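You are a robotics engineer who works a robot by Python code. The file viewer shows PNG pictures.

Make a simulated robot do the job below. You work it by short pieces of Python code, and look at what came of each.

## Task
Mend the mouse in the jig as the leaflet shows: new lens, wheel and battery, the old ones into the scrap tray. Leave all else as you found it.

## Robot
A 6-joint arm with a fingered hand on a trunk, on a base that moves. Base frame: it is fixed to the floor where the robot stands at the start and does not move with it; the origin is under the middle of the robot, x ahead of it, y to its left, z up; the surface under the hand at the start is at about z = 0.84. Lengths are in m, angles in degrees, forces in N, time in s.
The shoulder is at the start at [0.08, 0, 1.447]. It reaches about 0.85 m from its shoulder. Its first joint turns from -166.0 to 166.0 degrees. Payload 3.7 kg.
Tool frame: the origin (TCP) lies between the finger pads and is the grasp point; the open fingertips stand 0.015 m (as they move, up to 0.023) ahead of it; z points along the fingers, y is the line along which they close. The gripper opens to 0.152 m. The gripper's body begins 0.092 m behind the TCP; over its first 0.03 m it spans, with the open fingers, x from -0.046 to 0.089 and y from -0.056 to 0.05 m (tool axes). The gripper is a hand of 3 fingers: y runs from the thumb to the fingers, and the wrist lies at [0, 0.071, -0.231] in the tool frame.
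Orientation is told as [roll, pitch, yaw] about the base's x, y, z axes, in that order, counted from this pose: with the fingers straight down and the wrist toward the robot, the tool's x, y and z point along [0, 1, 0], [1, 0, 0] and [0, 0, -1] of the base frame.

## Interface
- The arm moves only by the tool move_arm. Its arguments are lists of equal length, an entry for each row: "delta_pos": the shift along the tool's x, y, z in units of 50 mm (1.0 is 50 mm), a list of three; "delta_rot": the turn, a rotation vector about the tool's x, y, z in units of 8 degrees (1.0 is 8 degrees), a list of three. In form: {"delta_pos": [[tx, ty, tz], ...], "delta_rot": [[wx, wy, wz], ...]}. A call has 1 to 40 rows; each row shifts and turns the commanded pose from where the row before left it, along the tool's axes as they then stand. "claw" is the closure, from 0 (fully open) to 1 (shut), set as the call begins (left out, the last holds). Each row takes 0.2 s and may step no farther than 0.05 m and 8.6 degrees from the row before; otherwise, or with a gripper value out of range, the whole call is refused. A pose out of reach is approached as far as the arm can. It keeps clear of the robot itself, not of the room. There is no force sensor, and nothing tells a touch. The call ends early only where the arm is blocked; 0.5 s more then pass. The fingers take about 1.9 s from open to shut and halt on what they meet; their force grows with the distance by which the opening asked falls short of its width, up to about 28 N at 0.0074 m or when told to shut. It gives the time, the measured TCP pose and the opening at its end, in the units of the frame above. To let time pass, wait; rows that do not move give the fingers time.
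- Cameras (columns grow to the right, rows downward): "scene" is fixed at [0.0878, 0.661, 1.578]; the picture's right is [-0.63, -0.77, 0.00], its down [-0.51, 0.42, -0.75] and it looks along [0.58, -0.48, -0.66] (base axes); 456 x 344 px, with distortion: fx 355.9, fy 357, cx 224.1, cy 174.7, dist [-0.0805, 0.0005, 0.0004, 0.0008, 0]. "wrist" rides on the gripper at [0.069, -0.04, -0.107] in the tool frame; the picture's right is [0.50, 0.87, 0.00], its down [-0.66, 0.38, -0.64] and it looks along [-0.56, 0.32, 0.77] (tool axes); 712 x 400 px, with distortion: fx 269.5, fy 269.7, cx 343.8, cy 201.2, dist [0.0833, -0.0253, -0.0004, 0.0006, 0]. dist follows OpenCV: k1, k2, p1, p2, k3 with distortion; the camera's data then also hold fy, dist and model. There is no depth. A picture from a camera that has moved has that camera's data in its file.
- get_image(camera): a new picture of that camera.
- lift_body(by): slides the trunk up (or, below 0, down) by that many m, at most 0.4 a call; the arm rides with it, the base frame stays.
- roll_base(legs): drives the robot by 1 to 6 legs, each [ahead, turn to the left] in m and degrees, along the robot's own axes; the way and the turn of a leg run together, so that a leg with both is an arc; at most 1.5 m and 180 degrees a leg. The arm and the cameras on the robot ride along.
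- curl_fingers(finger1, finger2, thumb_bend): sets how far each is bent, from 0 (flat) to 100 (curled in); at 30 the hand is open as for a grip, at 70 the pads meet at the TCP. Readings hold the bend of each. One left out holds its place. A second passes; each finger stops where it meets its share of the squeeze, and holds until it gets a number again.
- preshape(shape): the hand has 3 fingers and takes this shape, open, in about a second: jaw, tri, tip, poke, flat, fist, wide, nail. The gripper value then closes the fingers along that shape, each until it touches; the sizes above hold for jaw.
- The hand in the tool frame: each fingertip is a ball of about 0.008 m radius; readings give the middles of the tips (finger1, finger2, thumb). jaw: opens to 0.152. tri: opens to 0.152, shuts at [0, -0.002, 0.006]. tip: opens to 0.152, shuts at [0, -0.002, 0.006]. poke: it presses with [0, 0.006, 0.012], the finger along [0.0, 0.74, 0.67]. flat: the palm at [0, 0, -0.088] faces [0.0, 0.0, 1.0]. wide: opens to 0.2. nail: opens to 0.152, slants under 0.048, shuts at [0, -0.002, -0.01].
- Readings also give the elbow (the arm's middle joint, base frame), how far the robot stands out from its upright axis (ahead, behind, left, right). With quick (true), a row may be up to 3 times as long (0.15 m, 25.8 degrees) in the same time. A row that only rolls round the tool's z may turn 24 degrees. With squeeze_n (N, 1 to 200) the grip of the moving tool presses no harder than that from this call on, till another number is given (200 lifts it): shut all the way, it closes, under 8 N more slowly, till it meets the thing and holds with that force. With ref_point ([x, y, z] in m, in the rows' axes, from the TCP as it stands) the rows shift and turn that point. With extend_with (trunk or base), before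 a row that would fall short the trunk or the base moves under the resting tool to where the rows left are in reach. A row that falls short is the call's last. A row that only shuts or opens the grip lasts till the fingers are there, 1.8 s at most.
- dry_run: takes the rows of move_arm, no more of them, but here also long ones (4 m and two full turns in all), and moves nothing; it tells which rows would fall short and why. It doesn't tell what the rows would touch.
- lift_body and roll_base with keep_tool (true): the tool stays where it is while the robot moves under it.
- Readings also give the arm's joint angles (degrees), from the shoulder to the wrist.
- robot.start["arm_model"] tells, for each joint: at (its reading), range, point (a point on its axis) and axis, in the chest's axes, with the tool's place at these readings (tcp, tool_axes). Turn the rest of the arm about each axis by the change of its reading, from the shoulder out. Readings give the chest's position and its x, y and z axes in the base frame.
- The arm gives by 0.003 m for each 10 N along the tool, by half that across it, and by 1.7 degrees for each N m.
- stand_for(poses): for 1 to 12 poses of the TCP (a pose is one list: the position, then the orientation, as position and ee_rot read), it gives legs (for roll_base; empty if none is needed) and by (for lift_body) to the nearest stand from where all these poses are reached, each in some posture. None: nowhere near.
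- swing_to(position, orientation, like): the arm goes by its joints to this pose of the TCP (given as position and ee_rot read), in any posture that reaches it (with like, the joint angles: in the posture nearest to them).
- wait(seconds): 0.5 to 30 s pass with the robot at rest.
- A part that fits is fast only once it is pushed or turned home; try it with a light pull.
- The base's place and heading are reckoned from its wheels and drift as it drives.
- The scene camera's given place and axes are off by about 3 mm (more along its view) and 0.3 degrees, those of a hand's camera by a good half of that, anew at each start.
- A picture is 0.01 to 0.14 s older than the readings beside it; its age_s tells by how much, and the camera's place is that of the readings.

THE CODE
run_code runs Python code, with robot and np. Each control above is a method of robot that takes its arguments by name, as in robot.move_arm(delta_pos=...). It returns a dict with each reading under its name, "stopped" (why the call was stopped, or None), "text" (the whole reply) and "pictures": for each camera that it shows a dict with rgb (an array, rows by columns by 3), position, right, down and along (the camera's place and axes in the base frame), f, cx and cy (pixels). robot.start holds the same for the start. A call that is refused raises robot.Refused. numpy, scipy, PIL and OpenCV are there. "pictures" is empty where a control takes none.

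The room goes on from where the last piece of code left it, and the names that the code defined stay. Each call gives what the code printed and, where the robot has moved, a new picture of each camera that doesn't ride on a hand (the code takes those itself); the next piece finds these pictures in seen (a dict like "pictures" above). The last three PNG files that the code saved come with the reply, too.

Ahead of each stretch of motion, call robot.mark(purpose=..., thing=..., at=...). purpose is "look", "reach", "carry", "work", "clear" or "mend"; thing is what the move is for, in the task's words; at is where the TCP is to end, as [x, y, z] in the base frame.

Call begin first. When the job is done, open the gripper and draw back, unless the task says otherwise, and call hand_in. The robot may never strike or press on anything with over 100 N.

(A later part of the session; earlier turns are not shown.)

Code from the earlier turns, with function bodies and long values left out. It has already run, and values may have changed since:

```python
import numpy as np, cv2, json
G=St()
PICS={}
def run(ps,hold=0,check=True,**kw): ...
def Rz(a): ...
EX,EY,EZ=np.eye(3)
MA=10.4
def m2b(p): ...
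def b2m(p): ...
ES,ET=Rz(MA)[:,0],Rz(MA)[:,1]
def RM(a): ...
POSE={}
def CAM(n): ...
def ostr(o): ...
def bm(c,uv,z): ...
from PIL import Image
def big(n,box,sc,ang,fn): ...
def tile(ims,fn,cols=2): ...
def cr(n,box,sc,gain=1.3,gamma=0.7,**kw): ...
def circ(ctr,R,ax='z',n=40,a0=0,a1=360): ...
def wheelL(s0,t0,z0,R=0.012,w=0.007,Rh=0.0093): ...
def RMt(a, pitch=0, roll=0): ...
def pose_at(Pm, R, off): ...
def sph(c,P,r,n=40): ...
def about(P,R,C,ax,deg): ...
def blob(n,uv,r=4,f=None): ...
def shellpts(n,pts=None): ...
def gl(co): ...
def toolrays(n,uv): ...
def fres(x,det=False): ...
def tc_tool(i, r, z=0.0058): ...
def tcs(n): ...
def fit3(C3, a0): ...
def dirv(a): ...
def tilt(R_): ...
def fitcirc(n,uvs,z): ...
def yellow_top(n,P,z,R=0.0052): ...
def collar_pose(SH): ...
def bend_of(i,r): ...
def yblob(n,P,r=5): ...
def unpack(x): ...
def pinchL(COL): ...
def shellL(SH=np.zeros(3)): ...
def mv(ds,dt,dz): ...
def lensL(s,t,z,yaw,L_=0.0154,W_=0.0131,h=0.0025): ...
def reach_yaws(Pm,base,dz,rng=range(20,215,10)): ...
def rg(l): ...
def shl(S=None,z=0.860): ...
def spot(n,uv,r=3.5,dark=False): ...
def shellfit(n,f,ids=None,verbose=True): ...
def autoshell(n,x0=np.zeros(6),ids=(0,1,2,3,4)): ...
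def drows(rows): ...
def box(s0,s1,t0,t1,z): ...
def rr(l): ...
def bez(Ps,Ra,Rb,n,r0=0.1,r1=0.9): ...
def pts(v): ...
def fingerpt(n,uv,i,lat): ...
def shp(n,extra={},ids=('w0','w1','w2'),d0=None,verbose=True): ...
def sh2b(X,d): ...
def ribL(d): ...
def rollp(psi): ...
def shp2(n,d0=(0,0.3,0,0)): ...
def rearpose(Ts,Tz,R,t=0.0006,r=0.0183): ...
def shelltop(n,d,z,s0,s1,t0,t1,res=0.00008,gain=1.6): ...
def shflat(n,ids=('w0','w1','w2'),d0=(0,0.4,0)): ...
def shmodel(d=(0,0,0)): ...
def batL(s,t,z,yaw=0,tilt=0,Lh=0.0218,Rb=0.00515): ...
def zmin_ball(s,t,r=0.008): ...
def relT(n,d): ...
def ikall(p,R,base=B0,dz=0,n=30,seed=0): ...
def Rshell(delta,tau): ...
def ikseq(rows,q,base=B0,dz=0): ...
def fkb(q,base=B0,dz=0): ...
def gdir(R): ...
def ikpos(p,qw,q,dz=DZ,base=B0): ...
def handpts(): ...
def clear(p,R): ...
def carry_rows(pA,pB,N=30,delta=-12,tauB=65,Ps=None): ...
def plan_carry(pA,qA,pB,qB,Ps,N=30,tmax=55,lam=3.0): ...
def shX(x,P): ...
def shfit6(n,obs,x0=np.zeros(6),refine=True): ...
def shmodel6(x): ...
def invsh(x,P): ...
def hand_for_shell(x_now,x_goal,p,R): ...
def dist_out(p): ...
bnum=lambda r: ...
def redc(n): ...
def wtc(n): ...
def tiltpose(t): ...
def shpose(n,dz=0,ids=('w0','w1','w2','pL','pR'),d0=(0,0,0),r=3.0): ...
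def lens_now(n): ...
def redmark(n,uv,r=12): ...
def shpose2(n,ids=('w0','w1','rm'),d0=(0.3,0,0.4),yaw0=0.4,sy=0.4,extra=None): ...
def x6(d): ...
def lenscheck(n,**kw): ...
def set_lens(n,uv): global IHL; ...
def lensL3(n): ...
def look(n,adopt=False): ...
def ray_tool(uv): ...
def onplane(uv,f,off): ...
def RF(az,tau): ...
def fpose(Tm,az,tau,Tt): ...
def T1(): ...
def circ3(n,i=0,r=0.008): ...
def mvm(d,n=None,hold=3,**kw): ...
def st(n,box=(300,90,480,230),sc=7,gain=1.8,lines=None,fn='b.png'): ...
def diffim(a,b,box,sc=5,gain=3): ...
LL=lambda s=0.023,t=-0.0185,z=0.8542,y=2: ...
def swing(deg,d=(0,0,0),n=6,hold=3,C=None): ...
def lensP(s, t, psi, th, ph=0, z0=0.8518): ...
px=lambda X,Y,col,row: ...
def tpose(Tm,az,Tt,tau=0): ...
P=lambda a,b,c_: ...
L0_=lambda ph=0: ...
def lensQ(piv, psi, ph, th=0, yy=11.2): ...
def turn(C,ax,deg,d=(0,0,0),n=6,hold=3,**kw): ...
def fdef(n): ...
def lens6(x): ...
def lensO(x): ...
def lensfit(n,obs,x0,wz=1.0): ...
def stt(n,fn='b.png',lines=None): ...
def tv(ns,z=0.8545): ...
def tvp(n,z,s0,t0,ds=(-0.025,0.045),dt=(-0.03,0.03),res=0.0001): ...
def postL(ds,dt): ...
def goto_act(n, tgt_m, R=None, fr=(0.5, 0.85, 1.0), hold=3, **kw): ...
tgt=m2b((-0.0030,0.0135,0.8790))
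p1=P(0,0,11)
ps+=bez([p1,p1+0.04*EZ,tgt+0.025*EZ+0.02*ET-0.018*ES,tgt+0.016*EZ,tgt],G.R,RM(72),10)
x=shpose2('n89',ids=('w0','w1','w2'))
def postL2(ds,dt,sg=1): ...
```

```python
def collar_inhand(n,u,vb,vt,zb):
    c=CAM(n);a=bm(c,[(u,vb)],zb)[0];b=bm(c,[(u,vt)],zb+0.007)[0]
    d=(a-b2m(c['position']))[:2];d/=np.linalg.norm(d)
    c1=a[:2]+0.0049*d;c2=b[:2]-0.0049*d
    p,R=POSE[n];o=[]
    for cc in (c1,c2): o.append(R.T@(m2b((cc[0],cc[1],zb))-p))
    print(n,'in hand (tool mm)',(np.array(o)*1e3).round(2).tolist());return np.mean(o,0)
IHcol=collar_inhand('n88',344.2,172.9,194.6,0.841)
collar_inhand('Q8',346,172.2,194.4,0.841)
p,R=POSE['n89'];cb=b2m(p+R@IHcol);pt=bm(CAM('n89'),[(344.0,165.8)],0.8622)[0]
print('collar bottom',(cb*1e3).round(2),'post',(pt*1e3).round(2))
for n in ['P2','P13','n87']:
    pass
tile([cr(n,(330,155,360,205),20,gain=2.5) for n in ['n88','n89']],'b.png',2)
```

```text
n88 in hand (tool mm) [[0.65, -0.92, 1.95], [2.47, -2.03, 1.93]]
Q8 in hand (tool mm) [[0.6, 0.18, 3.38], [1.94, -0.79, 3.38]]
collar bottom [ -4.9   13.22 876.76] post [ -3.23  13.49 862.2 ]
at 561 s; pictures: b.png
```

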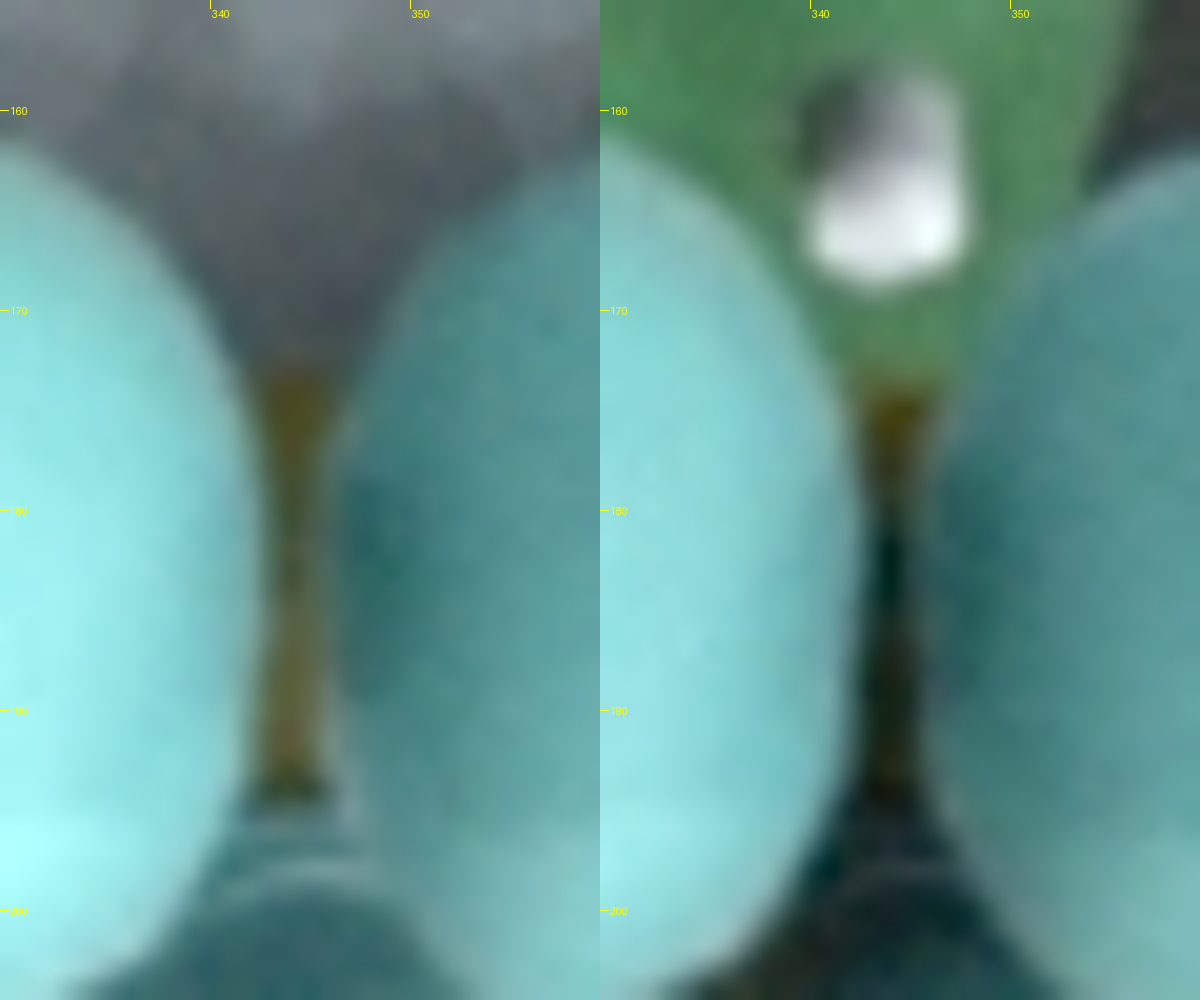

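```python
def col_c1(n,u,vb,zb,R_=0.0049):
    c=CAM(n);a=bm(c,[(u,vb)],zb)[0];d=(a-b2m(c['position']))[:2];d/=np.linalg.norm(d);return a[:2]+R_*d
def edge_v(n,u,v0,v1):
    im=PICS[n]['rgb'].astype(float);col=im[v0:v1,int(round(u))-1:int(round(u))+2].mean(1);y=(col[:,0]-col[:,2])/(col.sum(1)+30);return np.round(y,3)
print(edge_v('n87',346.7,169,180));print(edge_v('n88',344.2,169,180));print(edge_v('n89',344.2,169,180))
print(PICS['n88']['rgb'][169:180,344].tolist());print(PICS['n89']['rgb'][169:180,344].tolist());print(PICS['n87']['rgb'][169:180,347].tolist())
print(col_c1('n87',346.8,174.2,0.841)*1e3,yellow_top('n87',(-0.0614,0.0832),0.848,R=0.0049)*1e3)
```

```text
[-0.037 -0.035 -0.035 -0.025 -0.002  0.044  0.148  0.213  0.237  0.254  0.277]
[-0.056 -0.049 -0.047 -0.023  0.038  0.111  0.123  0.111  0.074  0.044  0.016]
[-0.031 -0.041 -0.027 -0.009  0.039  0.103  0.155  0.126  0.08   0.03  -0.01 ]
[[17, 21, 22], [16, 20, 20], [17, 20, 20], [18, 21, 19], [17, 18, 13], [17, 17, 7], [17, 17, 6], [17, 18, 6], [17, 18, 7], [16, 19, 9], [15, 19, 10]]
[[35, 49, 40], [21, 39, 26], [20, 39, 23], [21, 37, 22], [22, 33, 18], [20, 24, 10], [16, 16, 3], [13, 13, 2], [11, 12, 4], [9, 11, 5], [9, 13, 7]]
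[[41, 46, 47], [40, 45, 46], [38, 43, 43], [37, 41, 41], [35, 37, 35], [28, 28, 23], [20, 18, 8], [21, 19, 5], [24, 21, 5], [26, 23, 4], [29, 25, 4]]
[-60.8008  83.4863] [-61.3963  83.1742   4.8569]
at 561 s; pictures: none, as the robot has not moved
```

```python
IHcol=np.array([0.45,-0.8,1.95])*1e-3
def colpos(n): p,R=POSE[n];return b2m(p+R@IHcol)
cb=colpos('n89');d=np.array([-0.00315,0.01355,0.8640])-cb;print(cb*1e3,d*1e3)
p0=G.p.copy();D=Rz(MA)@d
run([(p0+D*np.array([1,1,0.4]),G.R),(p0+D*np.array([1,1,0.75]),G.R),(p0+D,G.R)],hold=3)
c=look('n90');x=shpose2('n90',ids=('w0','w1','w2'));print('collar',(colpos('n90')*1e3).round(2))
tile([cr(n,(320,150,370,205),14,gain=2.2,lines=postL2(x[0]*1e-3,x[1]*1e-3) if k else None) for k,n in enumerate(['n90','n90'])],'b.png',2)
```

```text
[ -3.6387  13.5212 876.7663] [  0.4887   0.0288 -12.7663]
t 561.9 pos [0.5645, 0.0812, 0.8677] rot [-0.4, -0.3, 82.5] w 0.0041 q [54.4, 12.9, 0.0, 79.1, -39.7, -93.4, -88.4] chest 1.4486 stopped None
  err mm [0.6 1.  1.5] deg [ 0.24 -0.44  0.11] tips [[0.0078, 0.0054, -0.0109], [-0.0083, 0.005, -0.0101], [-0.0002, -0.0112, -0.0104]] bend [74.0, 74.0, 61.0]
n90 {'jRL': array([-1.8,  2.5])}
 located n90 corr [-0.8  0.1  0.   0.   0.1  0. ] cost 1.8 mouse frame [-0.0025  0.0143  0.8664] rot [-0.42 -0.31 72.11] off G [-0.1  0.7  0.1]
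n90 shell [-0.01 -0.62 -0.35] res [[0.0, 0.2], [-0.2, -0.1], [0.1, -0.0]]
collar [ -3.11  13.65 864.4 ]
at 562 s; pictures: scene, b.png
```

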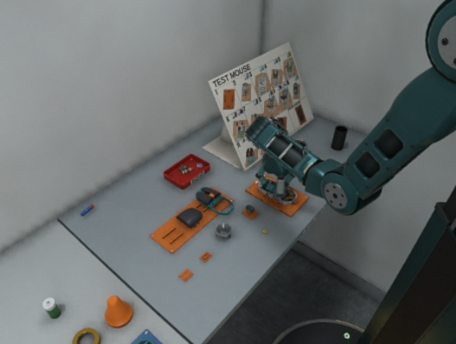

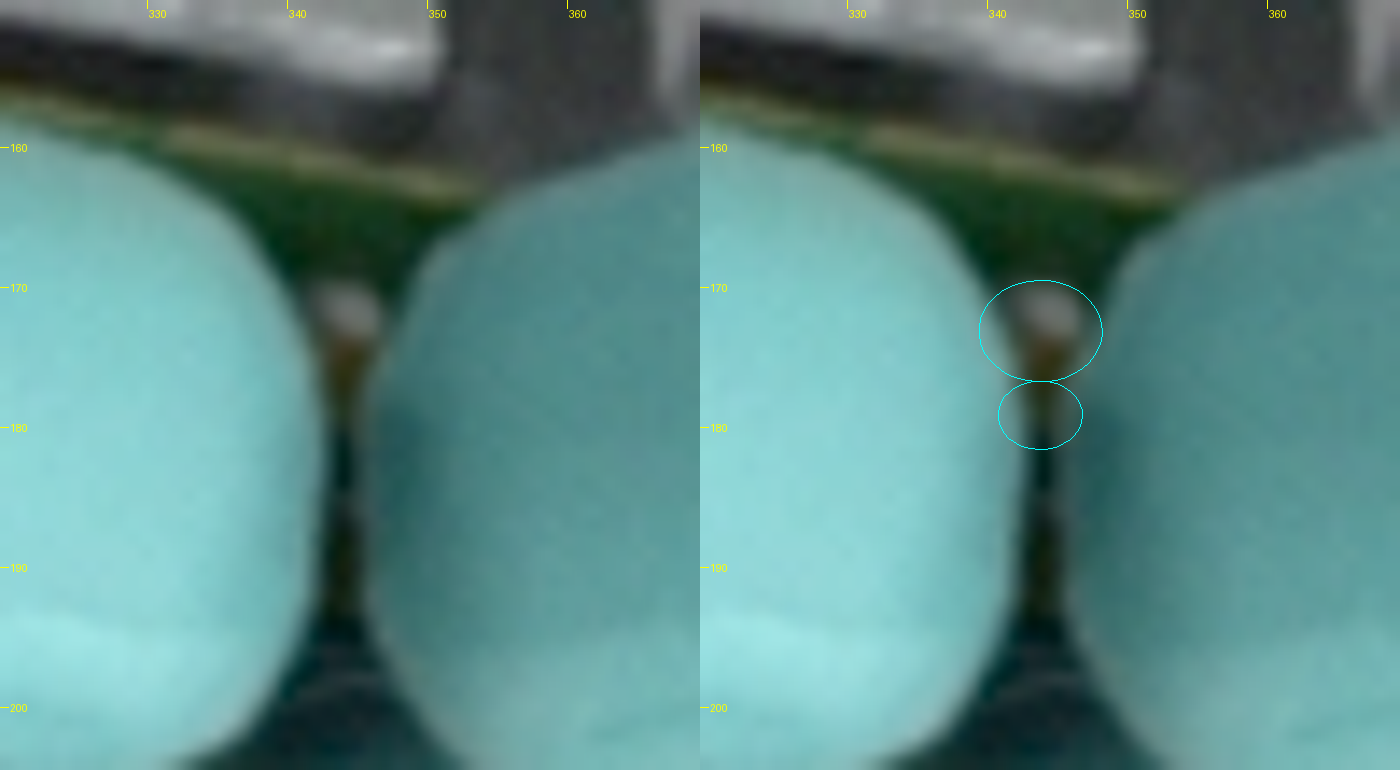

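```python
mvm([0,0,-5.0],n=4)
c=look('n91');x=shpose2('n91',ids=('w0','w1','w2'));print('collar',(colpos('n91')*1e3).round(2))
tile([cr(n,(320,150,370,205),14,gain=3) for k,n in enumerate(['n90','n91'])],'b.png',2)
```

```text
t 563.4 pos [0.5645, 0.0811, 0.8617] rot [-0.4, -0.3, 82.5] w 0.0041 q [54.5, 13.0, 0.0, 77.9, -39.7, -92.6, -87.7] chest 1.4486 stopped None
  err mm [0.6 0.9 0.5] deg [ 0.24 -0.44  0.11] tips [[0.0078, 0.0054, -0.0109], [-0.0083, 0.005, -0.0101], [-0.0002, -0.0112, -0.0104]] bend [74.0, 74.0, 61.0]
n91 {'jRL': array([-1.1,  2.2])}
 located n91 corr [-0.6 -0.1 -0.  -0.   0.   0.1] cost 1.1 mouse frame [-0.0024  0.0143  0.8614] rot [-0.44 -0.36 72.09] off G [-0.1  0.8  0.2]
n91 shell [ 0.07 -0.17  0.1 ] res [[-0.1, 0.3], [0.1, -0.2], [-0.0, -0.0]]
collar [ -3.09  13.68 859.48]
at 563 s; pictures: scene, b.png
```

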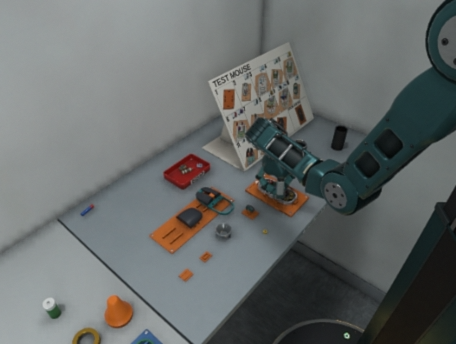

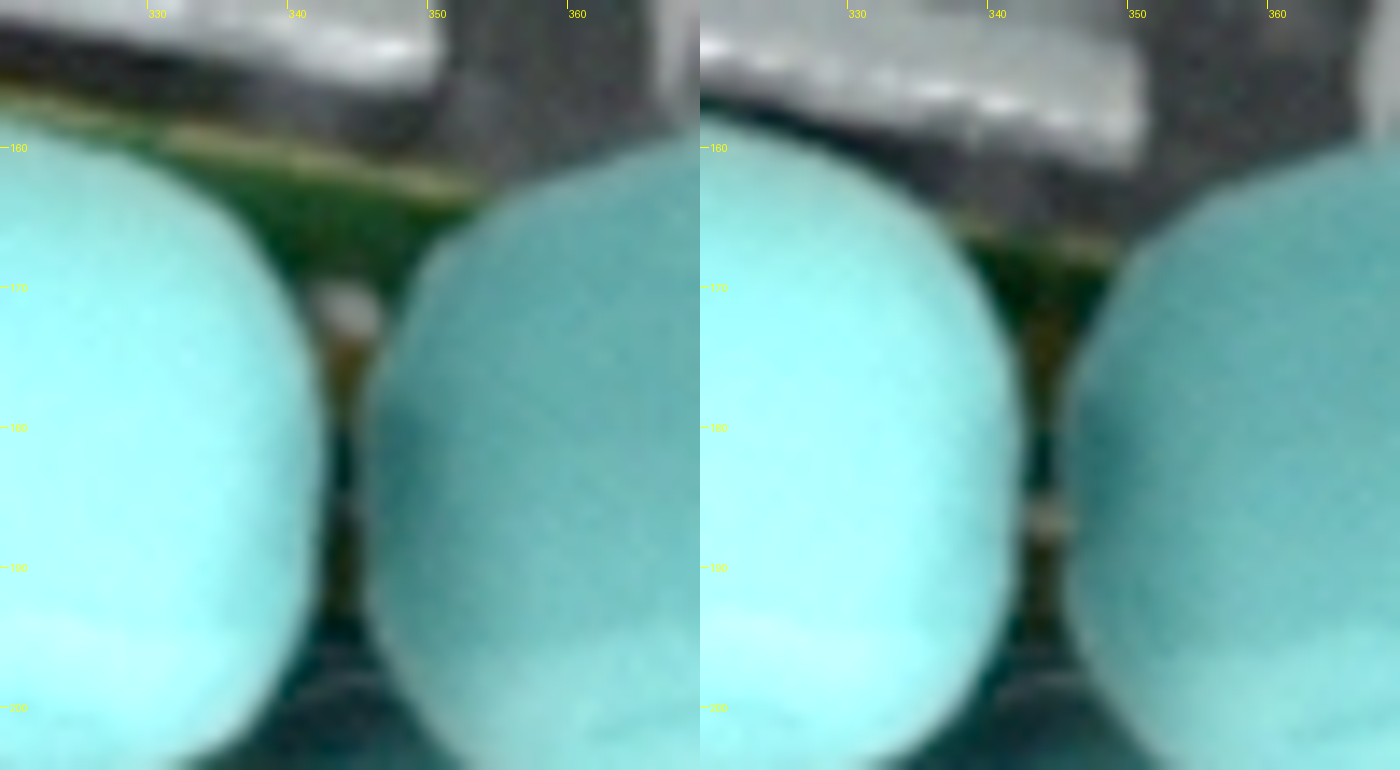

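```python
robot.mark(purpose='work',thing='left collar',at=list(P(0,0,-2.5)))
mvm([0,0,-5.3],n=4)
c=look('n92');print('collar',(colpos('n92')*1e3).round(2))
tile([cr(n,(320,150,370,205),14,gain=3) for k,n in enumerate(['n91','n92'])],'b.png',2)
```

```text
t 564.9 pos [0.5643, 0.0822, 0.8599] rot [-0.5, -0.3, 82.5] w 0.0053 q [54.4, 13.2, 0.0, 77.0, -39.7, -92.0, -87.2] chest 1.4483 stopped None
  err mm [0.4 2.  4. ] deg [ 0.23 -0.54  0.11] tips [[0.0094, 0.0051, -0.0094], [-0.0083, 0.005, -0.0101], [-0.0002, -0.0112, -0.0104]] bend [74.0, 74.0, 61.0]
n92 {'jRL': array([1.1, 1.1])}
 located n92 corr [-0.1 -0.4 -0.2 -0.1 -0.1  0.3] cost 0.7 mouse frame [-0.0023  0.0147  0.8587] rot [-0.49 -0.23 72.12] off G [0.  1.2 2.8]
collar [ -2.92  14.06 856.77]
at 565 s; pictures: scene, b.png
```

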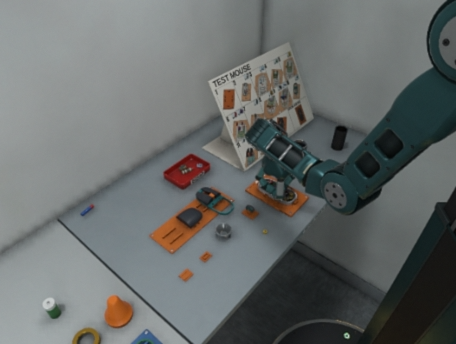

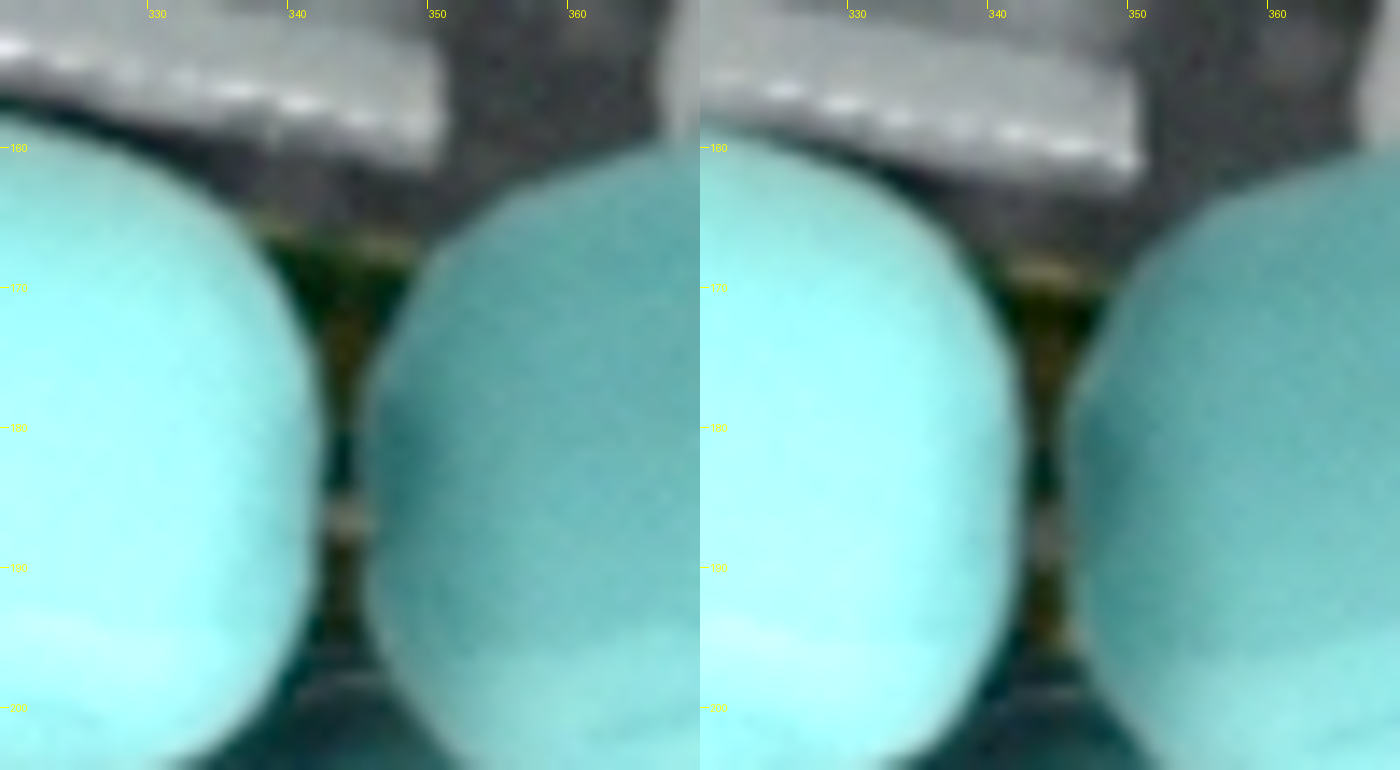

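```python
mvm([0,0,5.8],n=3)
c=look('n93');print('collar',(colpos('n93')*1e3).round(2))
tile([cr(n,(250,20,420,205),4,gain=2.2) for k,n in enumerate(['n91','n93'])],'a.png',2)
tile([cr(n,(320,150,370,205),14,gain=3) for k,n in enumerate(['n91','n93'])],'b.png',2)
```

```text
t 566.2 pos [0.5629, 0.0824, 0.8612] rot [-0.4, -0.3, 82.5] w 0.0045 q [54.4, 13.0, 0.0, 77.8, -39.7, -92.6, -87.6] chest 1.4487 stopped None
  err mm [-1.   2.2 -0.5] deg [ 0.24 -0.44  0.11] tips [[0.0073, 0.0053, -0.0101], [-0.0083, 0.005, -0.0101], [-0.0002, -0.0112, -0.0104]] bend [74.0, 74.0, 61.0]
n93 {'jRL': array([ 0.8, -3.1])}
 located n93 corr [ 0.8  0.3  0.1  0.   0.  -0.3] cost 1.9 mouse frame [-0.0025  0.0146  0.8608] rot [-0.42 -0.29 72.05] off G [-0.2  1.  -1. ]
collar [ -3.19  13.96 858.8 ]
at 566 s; pictures: scene, a.png, b.png
```

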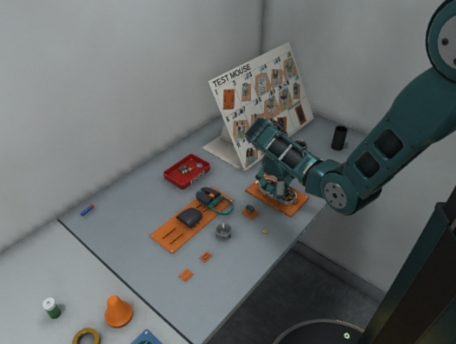

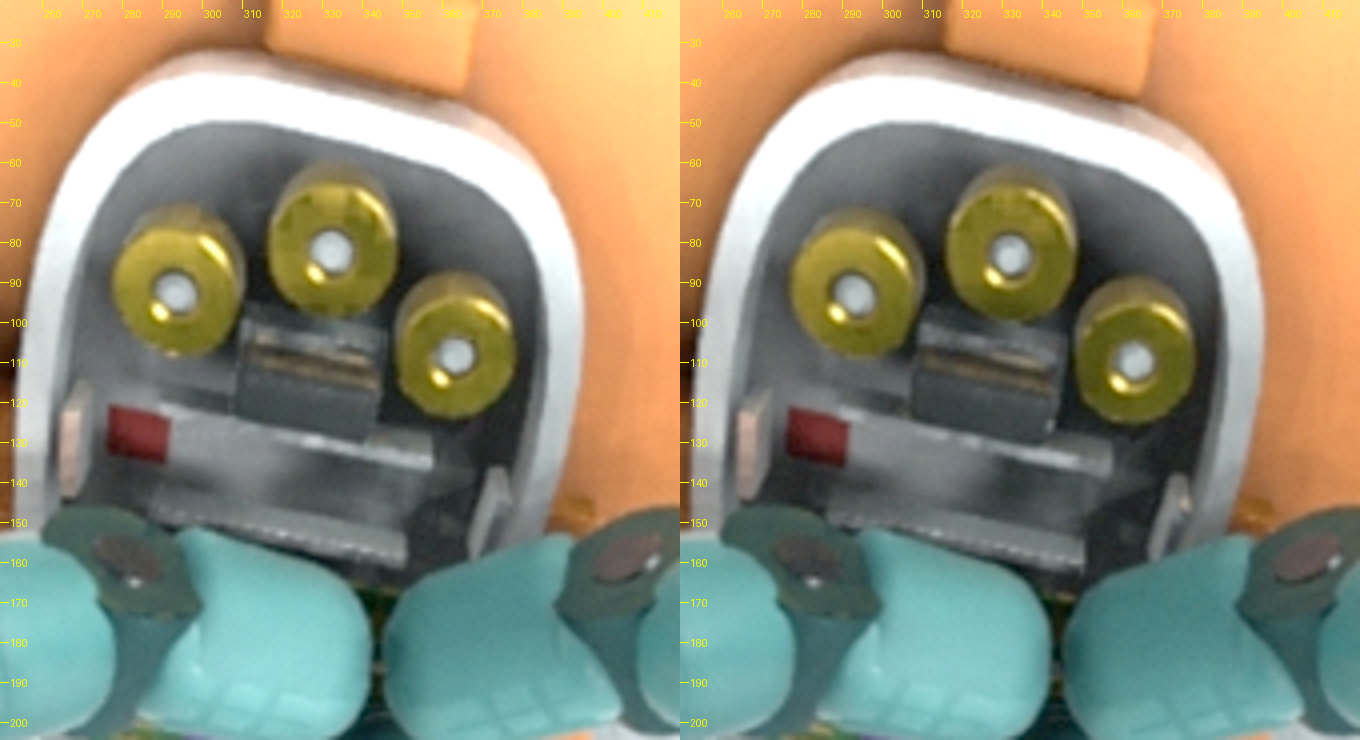

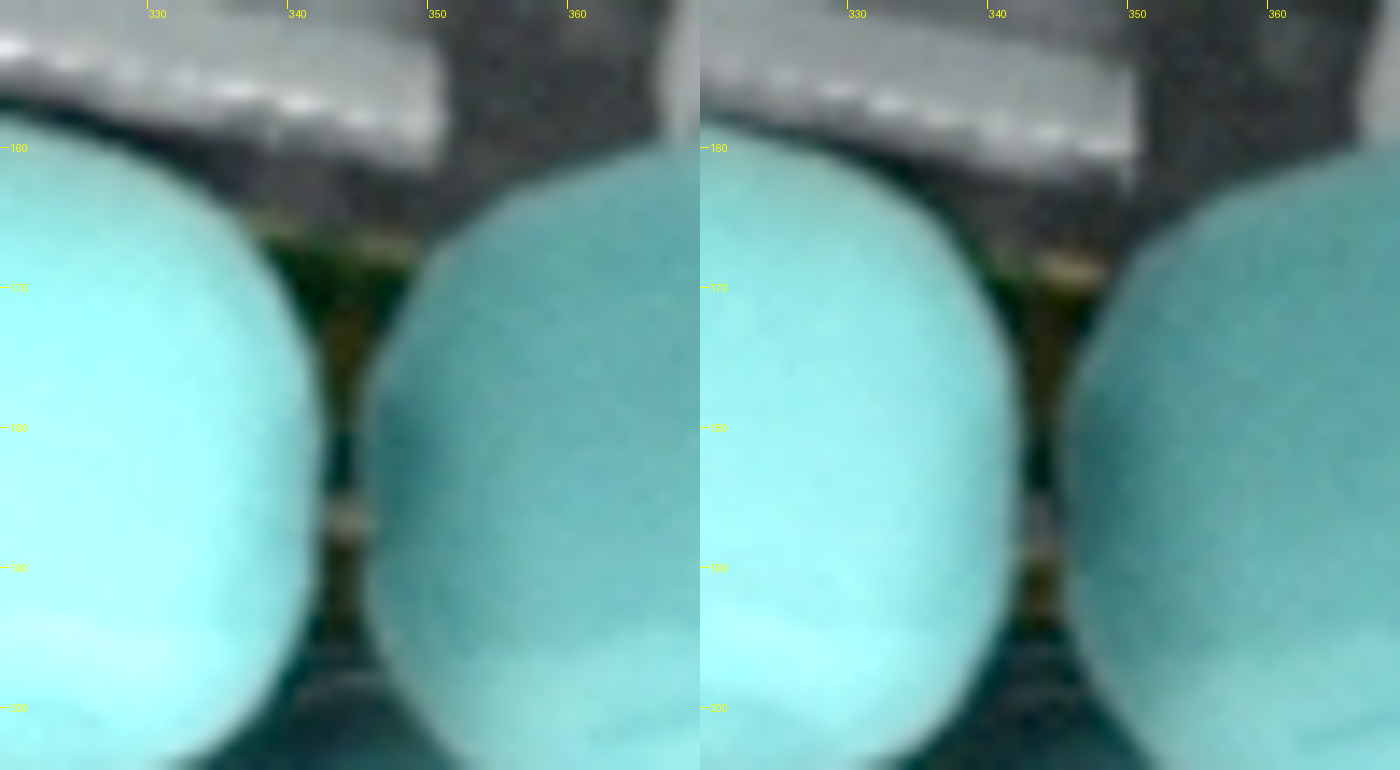

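```python
def shift(na,nb,box):
    x0,y0,x1,y1=box
    A=cv2.cvtColor(PICS[na]['rgb'],cv2.COLOR_RGB2GRAY).astype('float32');B=cv2.cvtColor(PICS[nb]['rgb'],cv2.COLOR_RGB2GRAY).astype('float32')
    A=cv2.resize(np.sqrt(A),None,fx=8,fy=8,interpolation=cv2.INTER_CUBIC);B=cv2.resize(np.sqrt(B),None,fx=8,fy=8,interpolation=cv2.INTER_CUBIC)
    T=A[y0*8:y1*8,x0*8:x1*8];m=6*8;S=B[max(y0*8-m,0):y1*8+m,max(x0*8-m,0):x1*8+m];r=cv2.matchTemplate(S,T,cv2.TM_CCOEFF_NORMED);k=np.unravel_index(r.argmax(),r.shape)
    return ((k[1]-min(m,x0*8))/8,(k[0]-min(m,y0*8))/8,round(float(r.max()),2))
import cv2
for a,b in (('n91','n92'),('n92','n93'),('n91','n93')):
    print(a,b,'rib',shift(a,b,(335,150,358,164)),'plateL',shift(a,b,(362,132,382,152)),'w2',shift(a,b,(352,98,374,120)),'w0',shift(a,b,(283,83,304,104)),'tab',shift(a,b,(355,15,378,42)),'screw',shift(a,b,(450,8,490,40)))
```

```text
n91 n92 rib (np.float64(-0.25), np.float64(1.875), 0.97) plateL (np.float64(0.0), np.float64(1.875), 0.98) w2 (np.float64(0.0), np.float64(1.875), 0.95) w0 (np.float64(-1.125), np.float64(1.625), 0.98) tab (np.float64(0.125), np.float64(0.5), 0.98) screw (np.float64(2.0), np.float64(0.5), 1.0)
n92 n93 rib (np.float64(-0.125), np.float64(-0.5), 0.98) plateL (np.float64(0.125), np.float64(-0.25), 0.99) w2 (np.float64(-0.125), np.float64(-0.5), 0.97) w0 (np.float64(0.5), np.float64(-1.125), 0.98) tab (np.float64(-0.625), np.float64(-0.375), 0.98) screw (np.float64(-2.375), np.float64(-0.25), 1.0)
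n91 n93 rib (np.float64(-0.375), np.float64(1.375), 0.96) plateL (np.float64(0.125), np.float64(1.75), 0.99) w2 (np.float64(-0.125), np.float64(1.375), 0.93) w0 (np.float64(-0.5), np.float64(0.5), 0.98) tab (np.float64(-0.5), np.float64(0.125), 0.99) screw (np.float64(-0.25), np.float64(0.125), 1.0)
at 566 s; pictures: none, as the robot has not moved
```

```python
mvm([0,0,-2.4],n=1,hold=1)
cr_=m2b((-0.0575,0.1397,0.8440))
robot.mark(purpose='clear',thing='left collar',at=list(P(0,0,12)))
run([],hold=2,claw=0.88)
robot.mark(purpose='reach',thing='right collar',at=list(cr_))
p1=P(0,0,11);tgt=cr_+0.015*EZ
ps=[(P(0,0,3.5),G.R),(p1,G.R)]+bez([p1,p1+0.025*EZ-0.003*ES,m2b((-0.04,0.07,0.897)),tgt+0.025*EZ,tgt],G.R,RM(66),10)
run(ps,hold=3)
c=look('n94');x=yellow_top('n94',(-0.0572,0.1397),0.848,R=0.0049);print(x)
tile([cr('n94',(280,110,410,230),7,gain=1.5,lines=[circ((x[0],x[1],0.848),0.0049)])],'b.png',1)
Image.fromarray(PICS['n94']['rgb']).resize((1424,800),Image.BICUBIC).save('a.png')
```

```text
t 566.7 pos [0.5646, 0.0824, 0.86] rot [-0.2, -0.3, 82.5] w 0.0046 q [54.5, 13.1, 0.0, 77.3, -39.7, -92.3, -87.4] chest 1.448 stopped None
  err mm [0.7 2.2 0.7] deg [ 0.27 -0.24  0.11] tips [[0.0073, 0.0053, -0.0101], [-0.0083, 0.005, -0.0101], [-0.0002, -0.0112, -0.0104]] bend [74.0, 74.0, 61.0]
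t 568.1 pos [0.564, 0.0813, 0.858] rot [-0.2, -0.3, 82.5] w 0.0173 q [54.4, 13.1, 0.0, 77.1, -39.7, -92.1, -87.3] chest 1.4475 stopped None
  err mm [ 0.1  1.1 -1.3] deg [ 0.27 -0.24  0.11] tips [[0.0146, 0.0098, -0.0106], [-0.015, 0.0091, -0.0098], [0.0, -0.0167, -0.0106]] bend [71.0, 71.0, 57.0]
t 571.2 pos [0.4889, 0.196, 0.8585] rot [0.0, -0.3, 76.5] w 0.0173 q [34.5, 3.0, 0.0, 90.5, -36.7, -111.1, -68.9] chest 1.4475 stopped None
  err mm [ 1.8  1.6 -0.5] deg [ 0.29 -0.07  0.11] tips [[0.0146, 0.0098, -0.0106], [-0.015, 0.0091, -0.0098], [0.0, -0.0167, -0.0106]] bend [71.0, 71.0, 57.0]
n94 {'jRL': array([ 3.5, -0.8])}
 located n94 corr [ 0.2 -0.8  0.7 -0.6 -0.   0.2] cost 3.6 mouse frame [-0.0561  0.1399  0.8592] rot [-0.07 -0.27 66.13] off G [1.3 0.4 0.2]
[-0.0578  0.1394  0.0049]
at 571 s; pictures: scene, b.png, a.png
```

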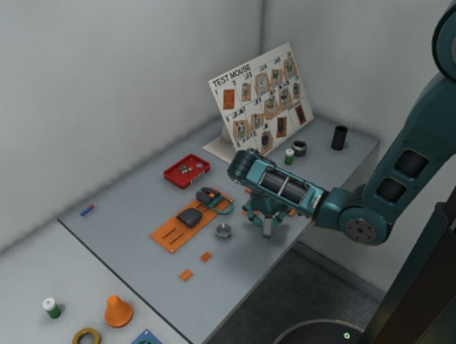

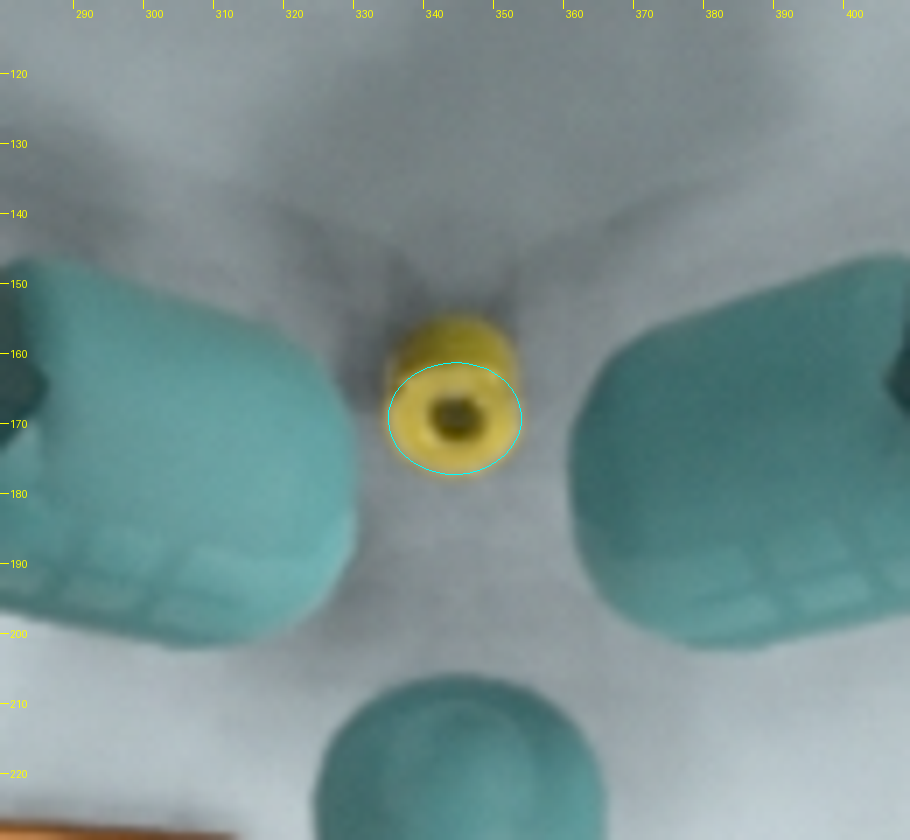

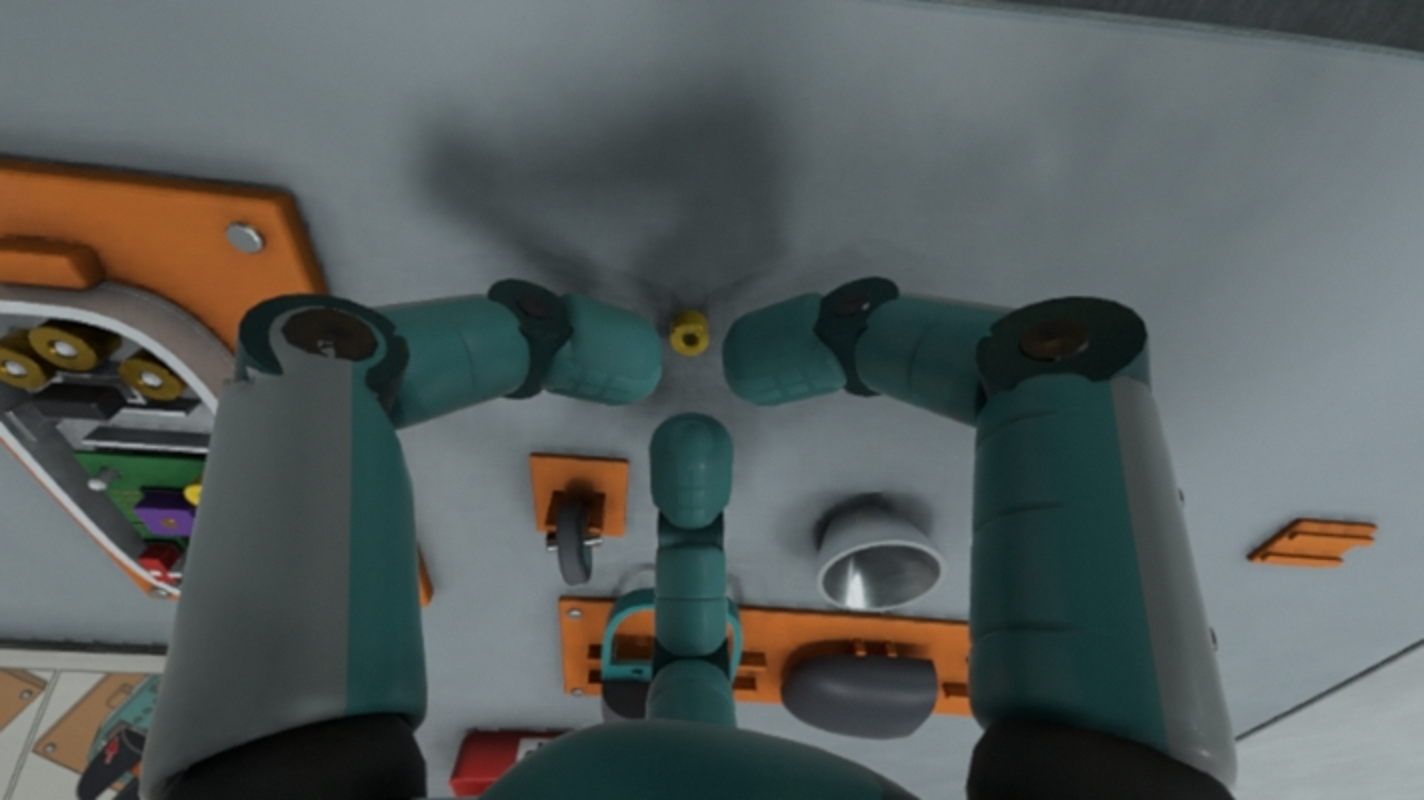

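```python
goto_act('n94',(x[0]+0.0001,x[1],0.8442))
c=look('n95');x=yellow_top('n95',x,0.848,R=0.0049);print(x,'rel',((x[:2]-b2m(POSE['n95'][0])[:2])*1e3).round(2))
tile([cr('n95',(280,110,410,230),7,gain=1.5,lines=[circ((x[0],x[1],0.848),0.0049)])],'b.png',1)
```

```text
t 572.5 pos [0.4862, 0.1946, 0.8444] rot [0.0, -0.3, 76.5] w 0.0173 q [34.6, 3.0, 0.0, 87.3, -36.0, -108.4, -66.8] chest 1.4475 stopped None
  err mm [0.6 0.9 0.4] deg [ 0.29 -0.07  0.11] tips [[0.0146, 0.0098, -0.0106], [-0.015, 0.0091, -0.0098], [0.0, -0.0167, -0.0106]] bend [71.0, 71.0, 57.0]
n95 {'jRL': array([-0.1, -0.7])}
 located n95 corr [ 0.2  0.   0.1 -0.1  0.   0.2] cost 0.2 mouse frame [-0.0578  0.1393  0.8443] rot [-0.05 -0.29 66.15] off G [1.2 0.3 0.3]
[-0.0577  0.1392  0.0049] rel [ 0.07 -0.06]
at 573 s; pictures: scene, b.png
```

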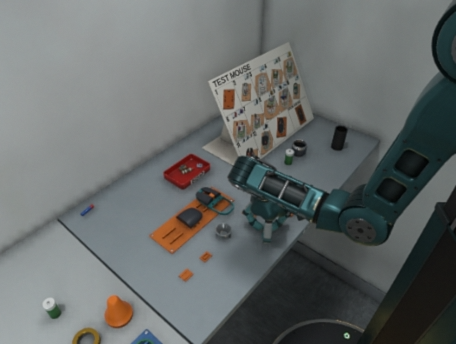

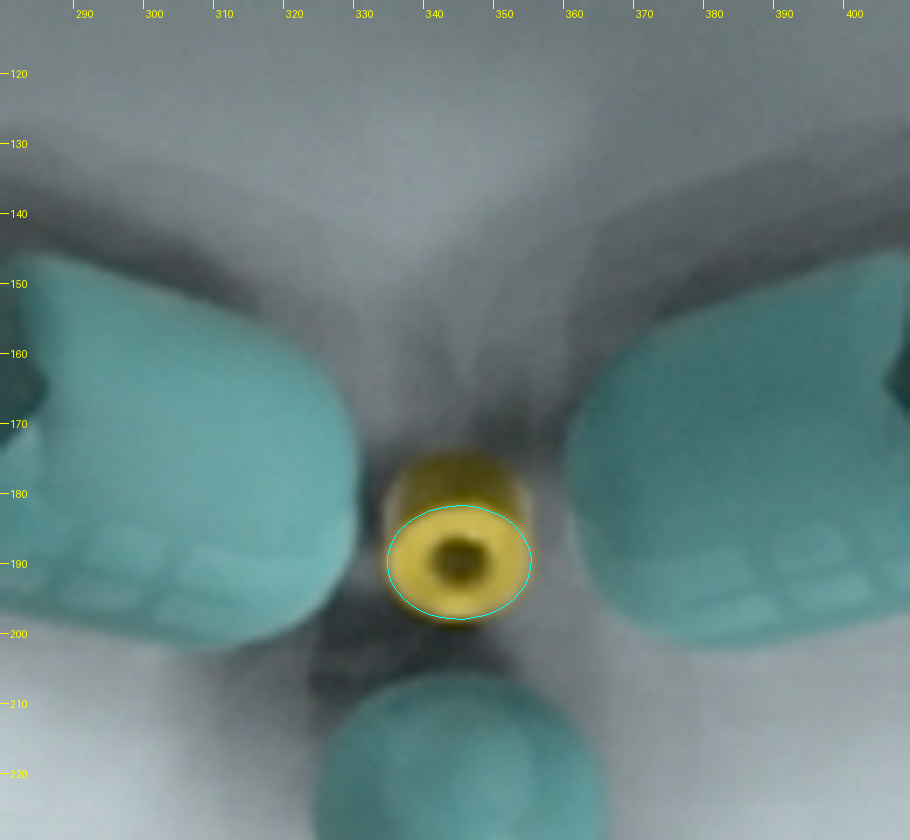

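```python
run([],hold=5,claw=1.0,squeeze_n=5)
c=look('n96')
tile([cr(n,(325,160,365,205),16,gain=2.2) for n in ['n95','n96']],'a.png',2)
assert 0.002<G.last['grip_width']<0.007
tgt=m2b((-0.0030,-0.0148,0.8790))
robot.mark(purpose='carry',thing='right collar',at=list(m2b((-0.0025,-0.014,0.86))))
ps=[(P(0,0,4),G.R),(P(0,0,11),G.R)];p1=P(0,0,11)
ps+=bez([p1,p1+0.045*EZ,tgt+0.03*EZ+0.04*ET-0.018*ES,tgt+0.018*EZ,tgt],G.R,RM(52),12)
run(ps,hold=3)
c=look('n97');x=shpose2('n97',ids=('w0','w1','w2'))
tile([cr(n,(310,130,380,220),10,gain=1.8,lines=postL2(x[0]*1e-3,x[1]*1e-3,-1)) for n in ['n97']],'b.png',1)
Image.fromarray(PICS['n97']['rgb']).resize((1424,800),Image.BICUBIC).save('c.png')
```

```text
t 574.5 pos [0.4862, 0.1946, 0.8445] rot [0.0, -0.3, 76.5] w 0.0031 q [34.6, 3.0, 0.0, 87.3, -36.0, -108.4, -66.8] chest 1.4475 stopped None
  err mm [0.6 0.9 0.5] deg [ 0.29 -0.07  0.11] tips [[0.0105, 0.0055, -0.0093], [-0.009, 0.0051, -0.0096], [-0.0005, -0.0089, -0.0099]] bend [74.0, 74.0, 90.0]
n96 {'jRL': array([-0.3, -0.6])}
 located n96 corr [ 0.2  0.1  0.1 -0.1  0.   0.2] cost 0.1 mouse frame [-0.0578  0.1393  0.8444] rot [-0.05 -0.29 66.15] off G [1.2 0.3 0.4]
t 578.0 pos [0.5693, 0.0546, 0.8793] rot [0.0, -0.2, 62.4] w 0.0031 q [59.0, 18.9, 0.0, 72.8, -38.5, -103.4, -76.2] chest 1.4475 stopped None
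  err mm [0.8 2.3 0.3] deg [ 0.18 -0.09  0.01] tips [[0.0105, 0.0055, -0.0093], [-0.009, 0.0051, -0.0096], [-0.0005, -0.0089, -0.0099]] bend [74.0, 74.0, 90.0]
n97 {'jFR': array([0.9, 0.1])}
 located n97 corr [-0.  -0.6 -0.  -0.1  0.  -0.4] cost 1.1 mouse frame [-0.0028 -0.0138  0.8781] rot [-0.02 -0.21 51.98] off G [ 0.1  1.  -0.9]
n97 shell [-0.08 -0.65 -0.44] res [[-0.1, 0.1], [-0.2, 0.1], [0.3, -0.2]]
at 578 s; pictures: scene, a.png, b.png, c.png
```

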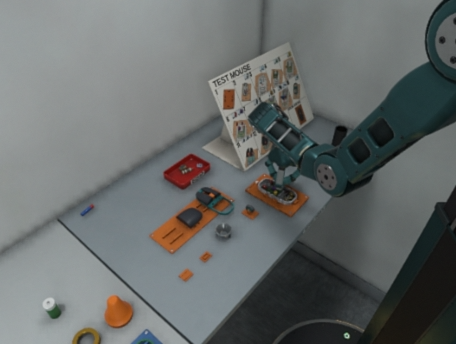

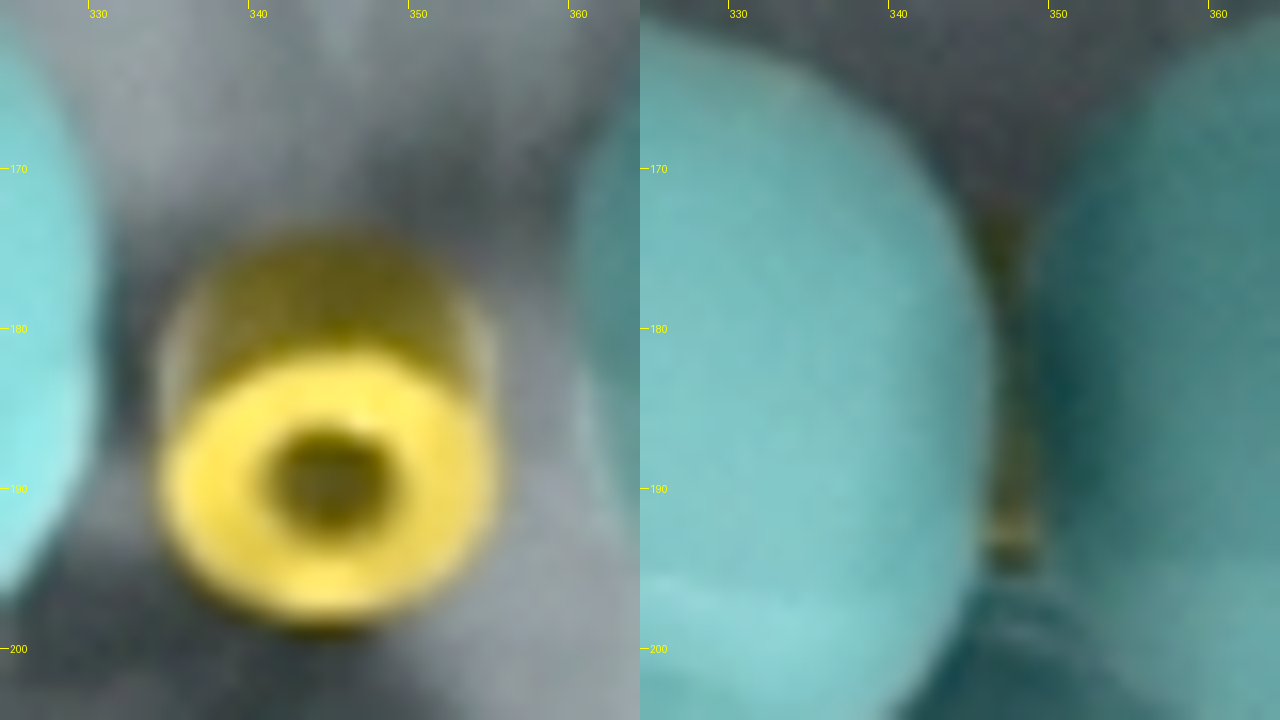

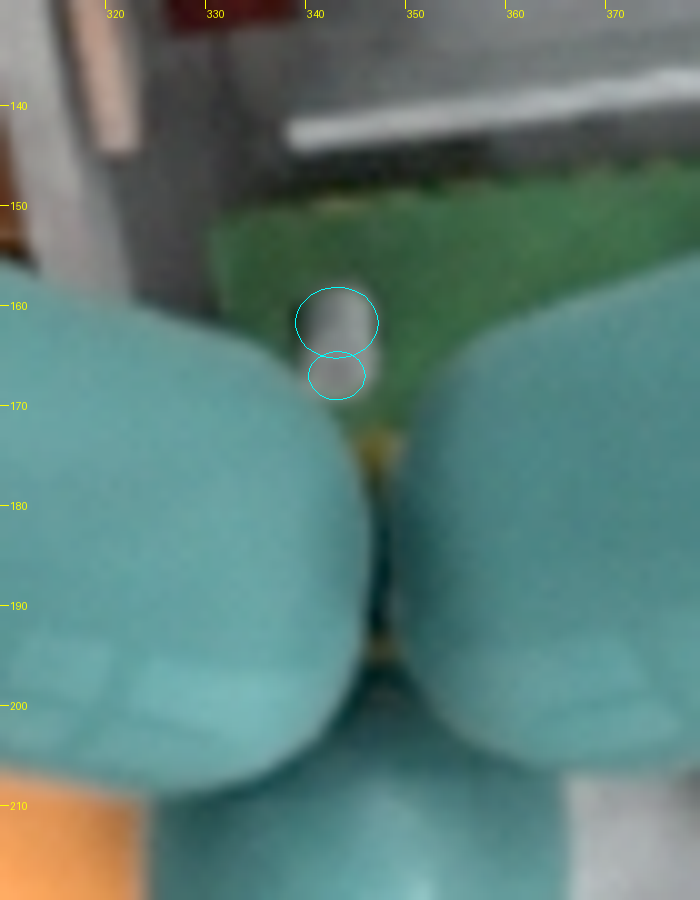

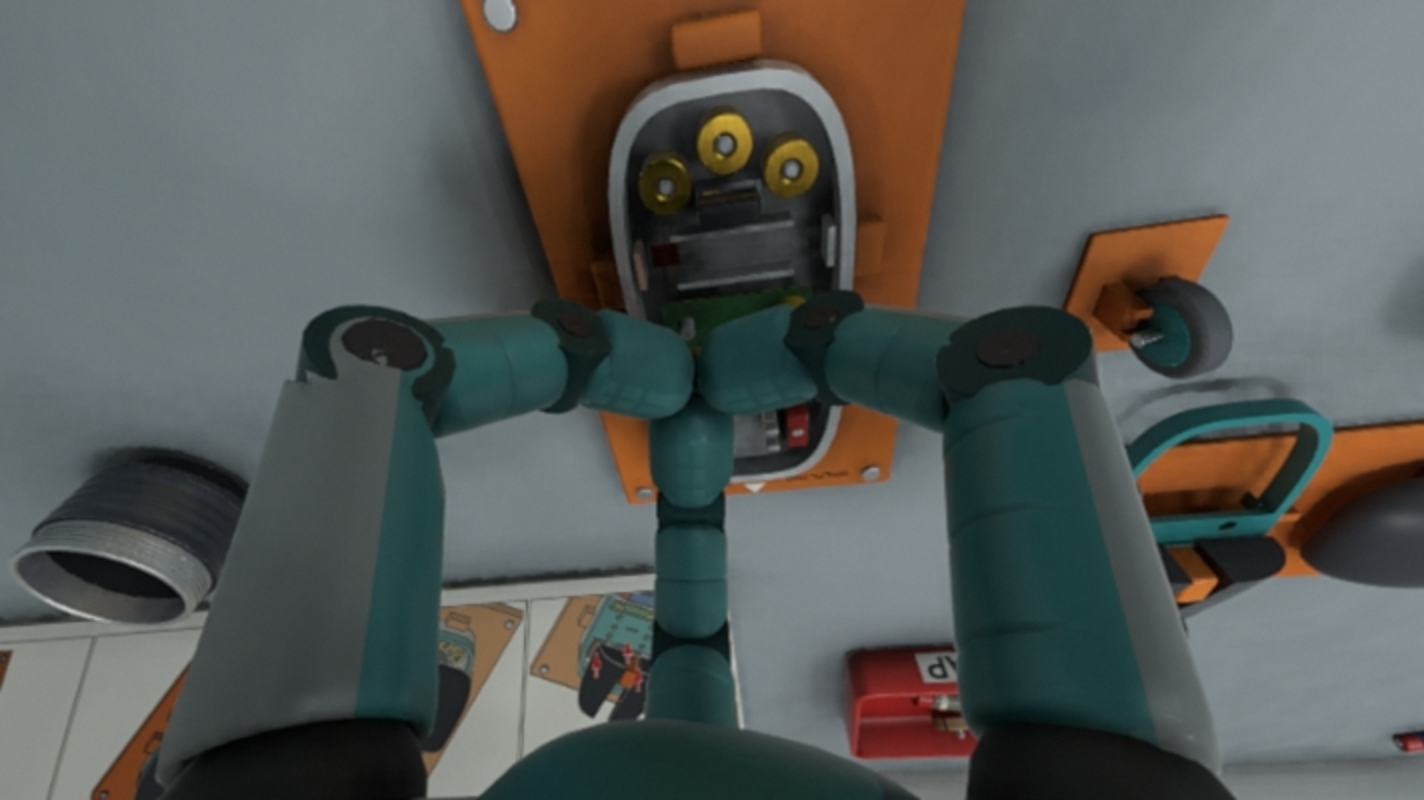

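```python
cc=col_c1('n96',347.6,172.7,0.841);p,R=POSE['n96'];IHcol=R.T@(m2b((cc[0],cc[1],0.841))-p)+np.array([-0.2,0.12,0])*1e-3;print(IHcol*1e3)
pt=bm(CAM('n97'),[(343.3,166.2)],0.8622)[0];cb=colpos('n97');print('collar',cb*1e3,'post',pt*1e3)
d=np.array([pt[0]+0.0001,pt[1],0.8640])-cb;print(d*1e3)
p0=G.p.copy();D=Rz(MA)@d
run([(p0+D*np.array([1,1,0.4]),G.R),(p0+D*np.array([1,1,0.75]),G.R),(p0+D,G.R)],hold=3)
c=look('n98');x=shpose2('n98',ids=('w0','w1','w2'));print('collar',(colpos('n98')*1e3).round(2))
tile([cr(n,(320,150,370,205),14,gain=2.2,lines=postL2(x[0]*1e-3,x[1]*1e-3,-1) if k else None) for k,n in enumerate(['n98','n98'])],'b.png',2)
```

```text
[0.5939 1.1533 3.3581]
collar [ -2.5023 -12.5064 874.7708] post [ -3.512  -14.6181 862.2   ]
[ -0.9097  -2.1117 -10.7708]
t 579.3 pos [0.568, 0.0512, 0.8666] rot [0.0, -0.2, 62.4] w 0.003 q [59.5, 19.1, 0.0, 70.0, -38.2, -101.1, -74.9] chest 1.4475 stopped None
  err mm [-0.   1.2 -1.6] deg [ 0.18 -0.09  0.01] tips [[0.0105, 0.0055, -0.0093], [-0.009, 0.0051, -0.0096], [-0.0005, -0.0089, -0.0099]] bend [74.0, 74.0, 90.0]
n98 {}
 located n98 corr [0. 0. 0. 0. 0. 0.] cost 0.0 mouse frame [-0.0036 -0.0164  0.8663] rot [-0.05 -0.22 51.98] off G [ 0.2  0.6 -2. ]
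n98 shell [ 0.14 -0.19 -0.12] res [[-0.4, 0.8], [-0.0, -0.2], [0.5, -0.1]]
collar [ -3.36 -15.11 862.91]
at 579 s; pictures: scene, b.png
```

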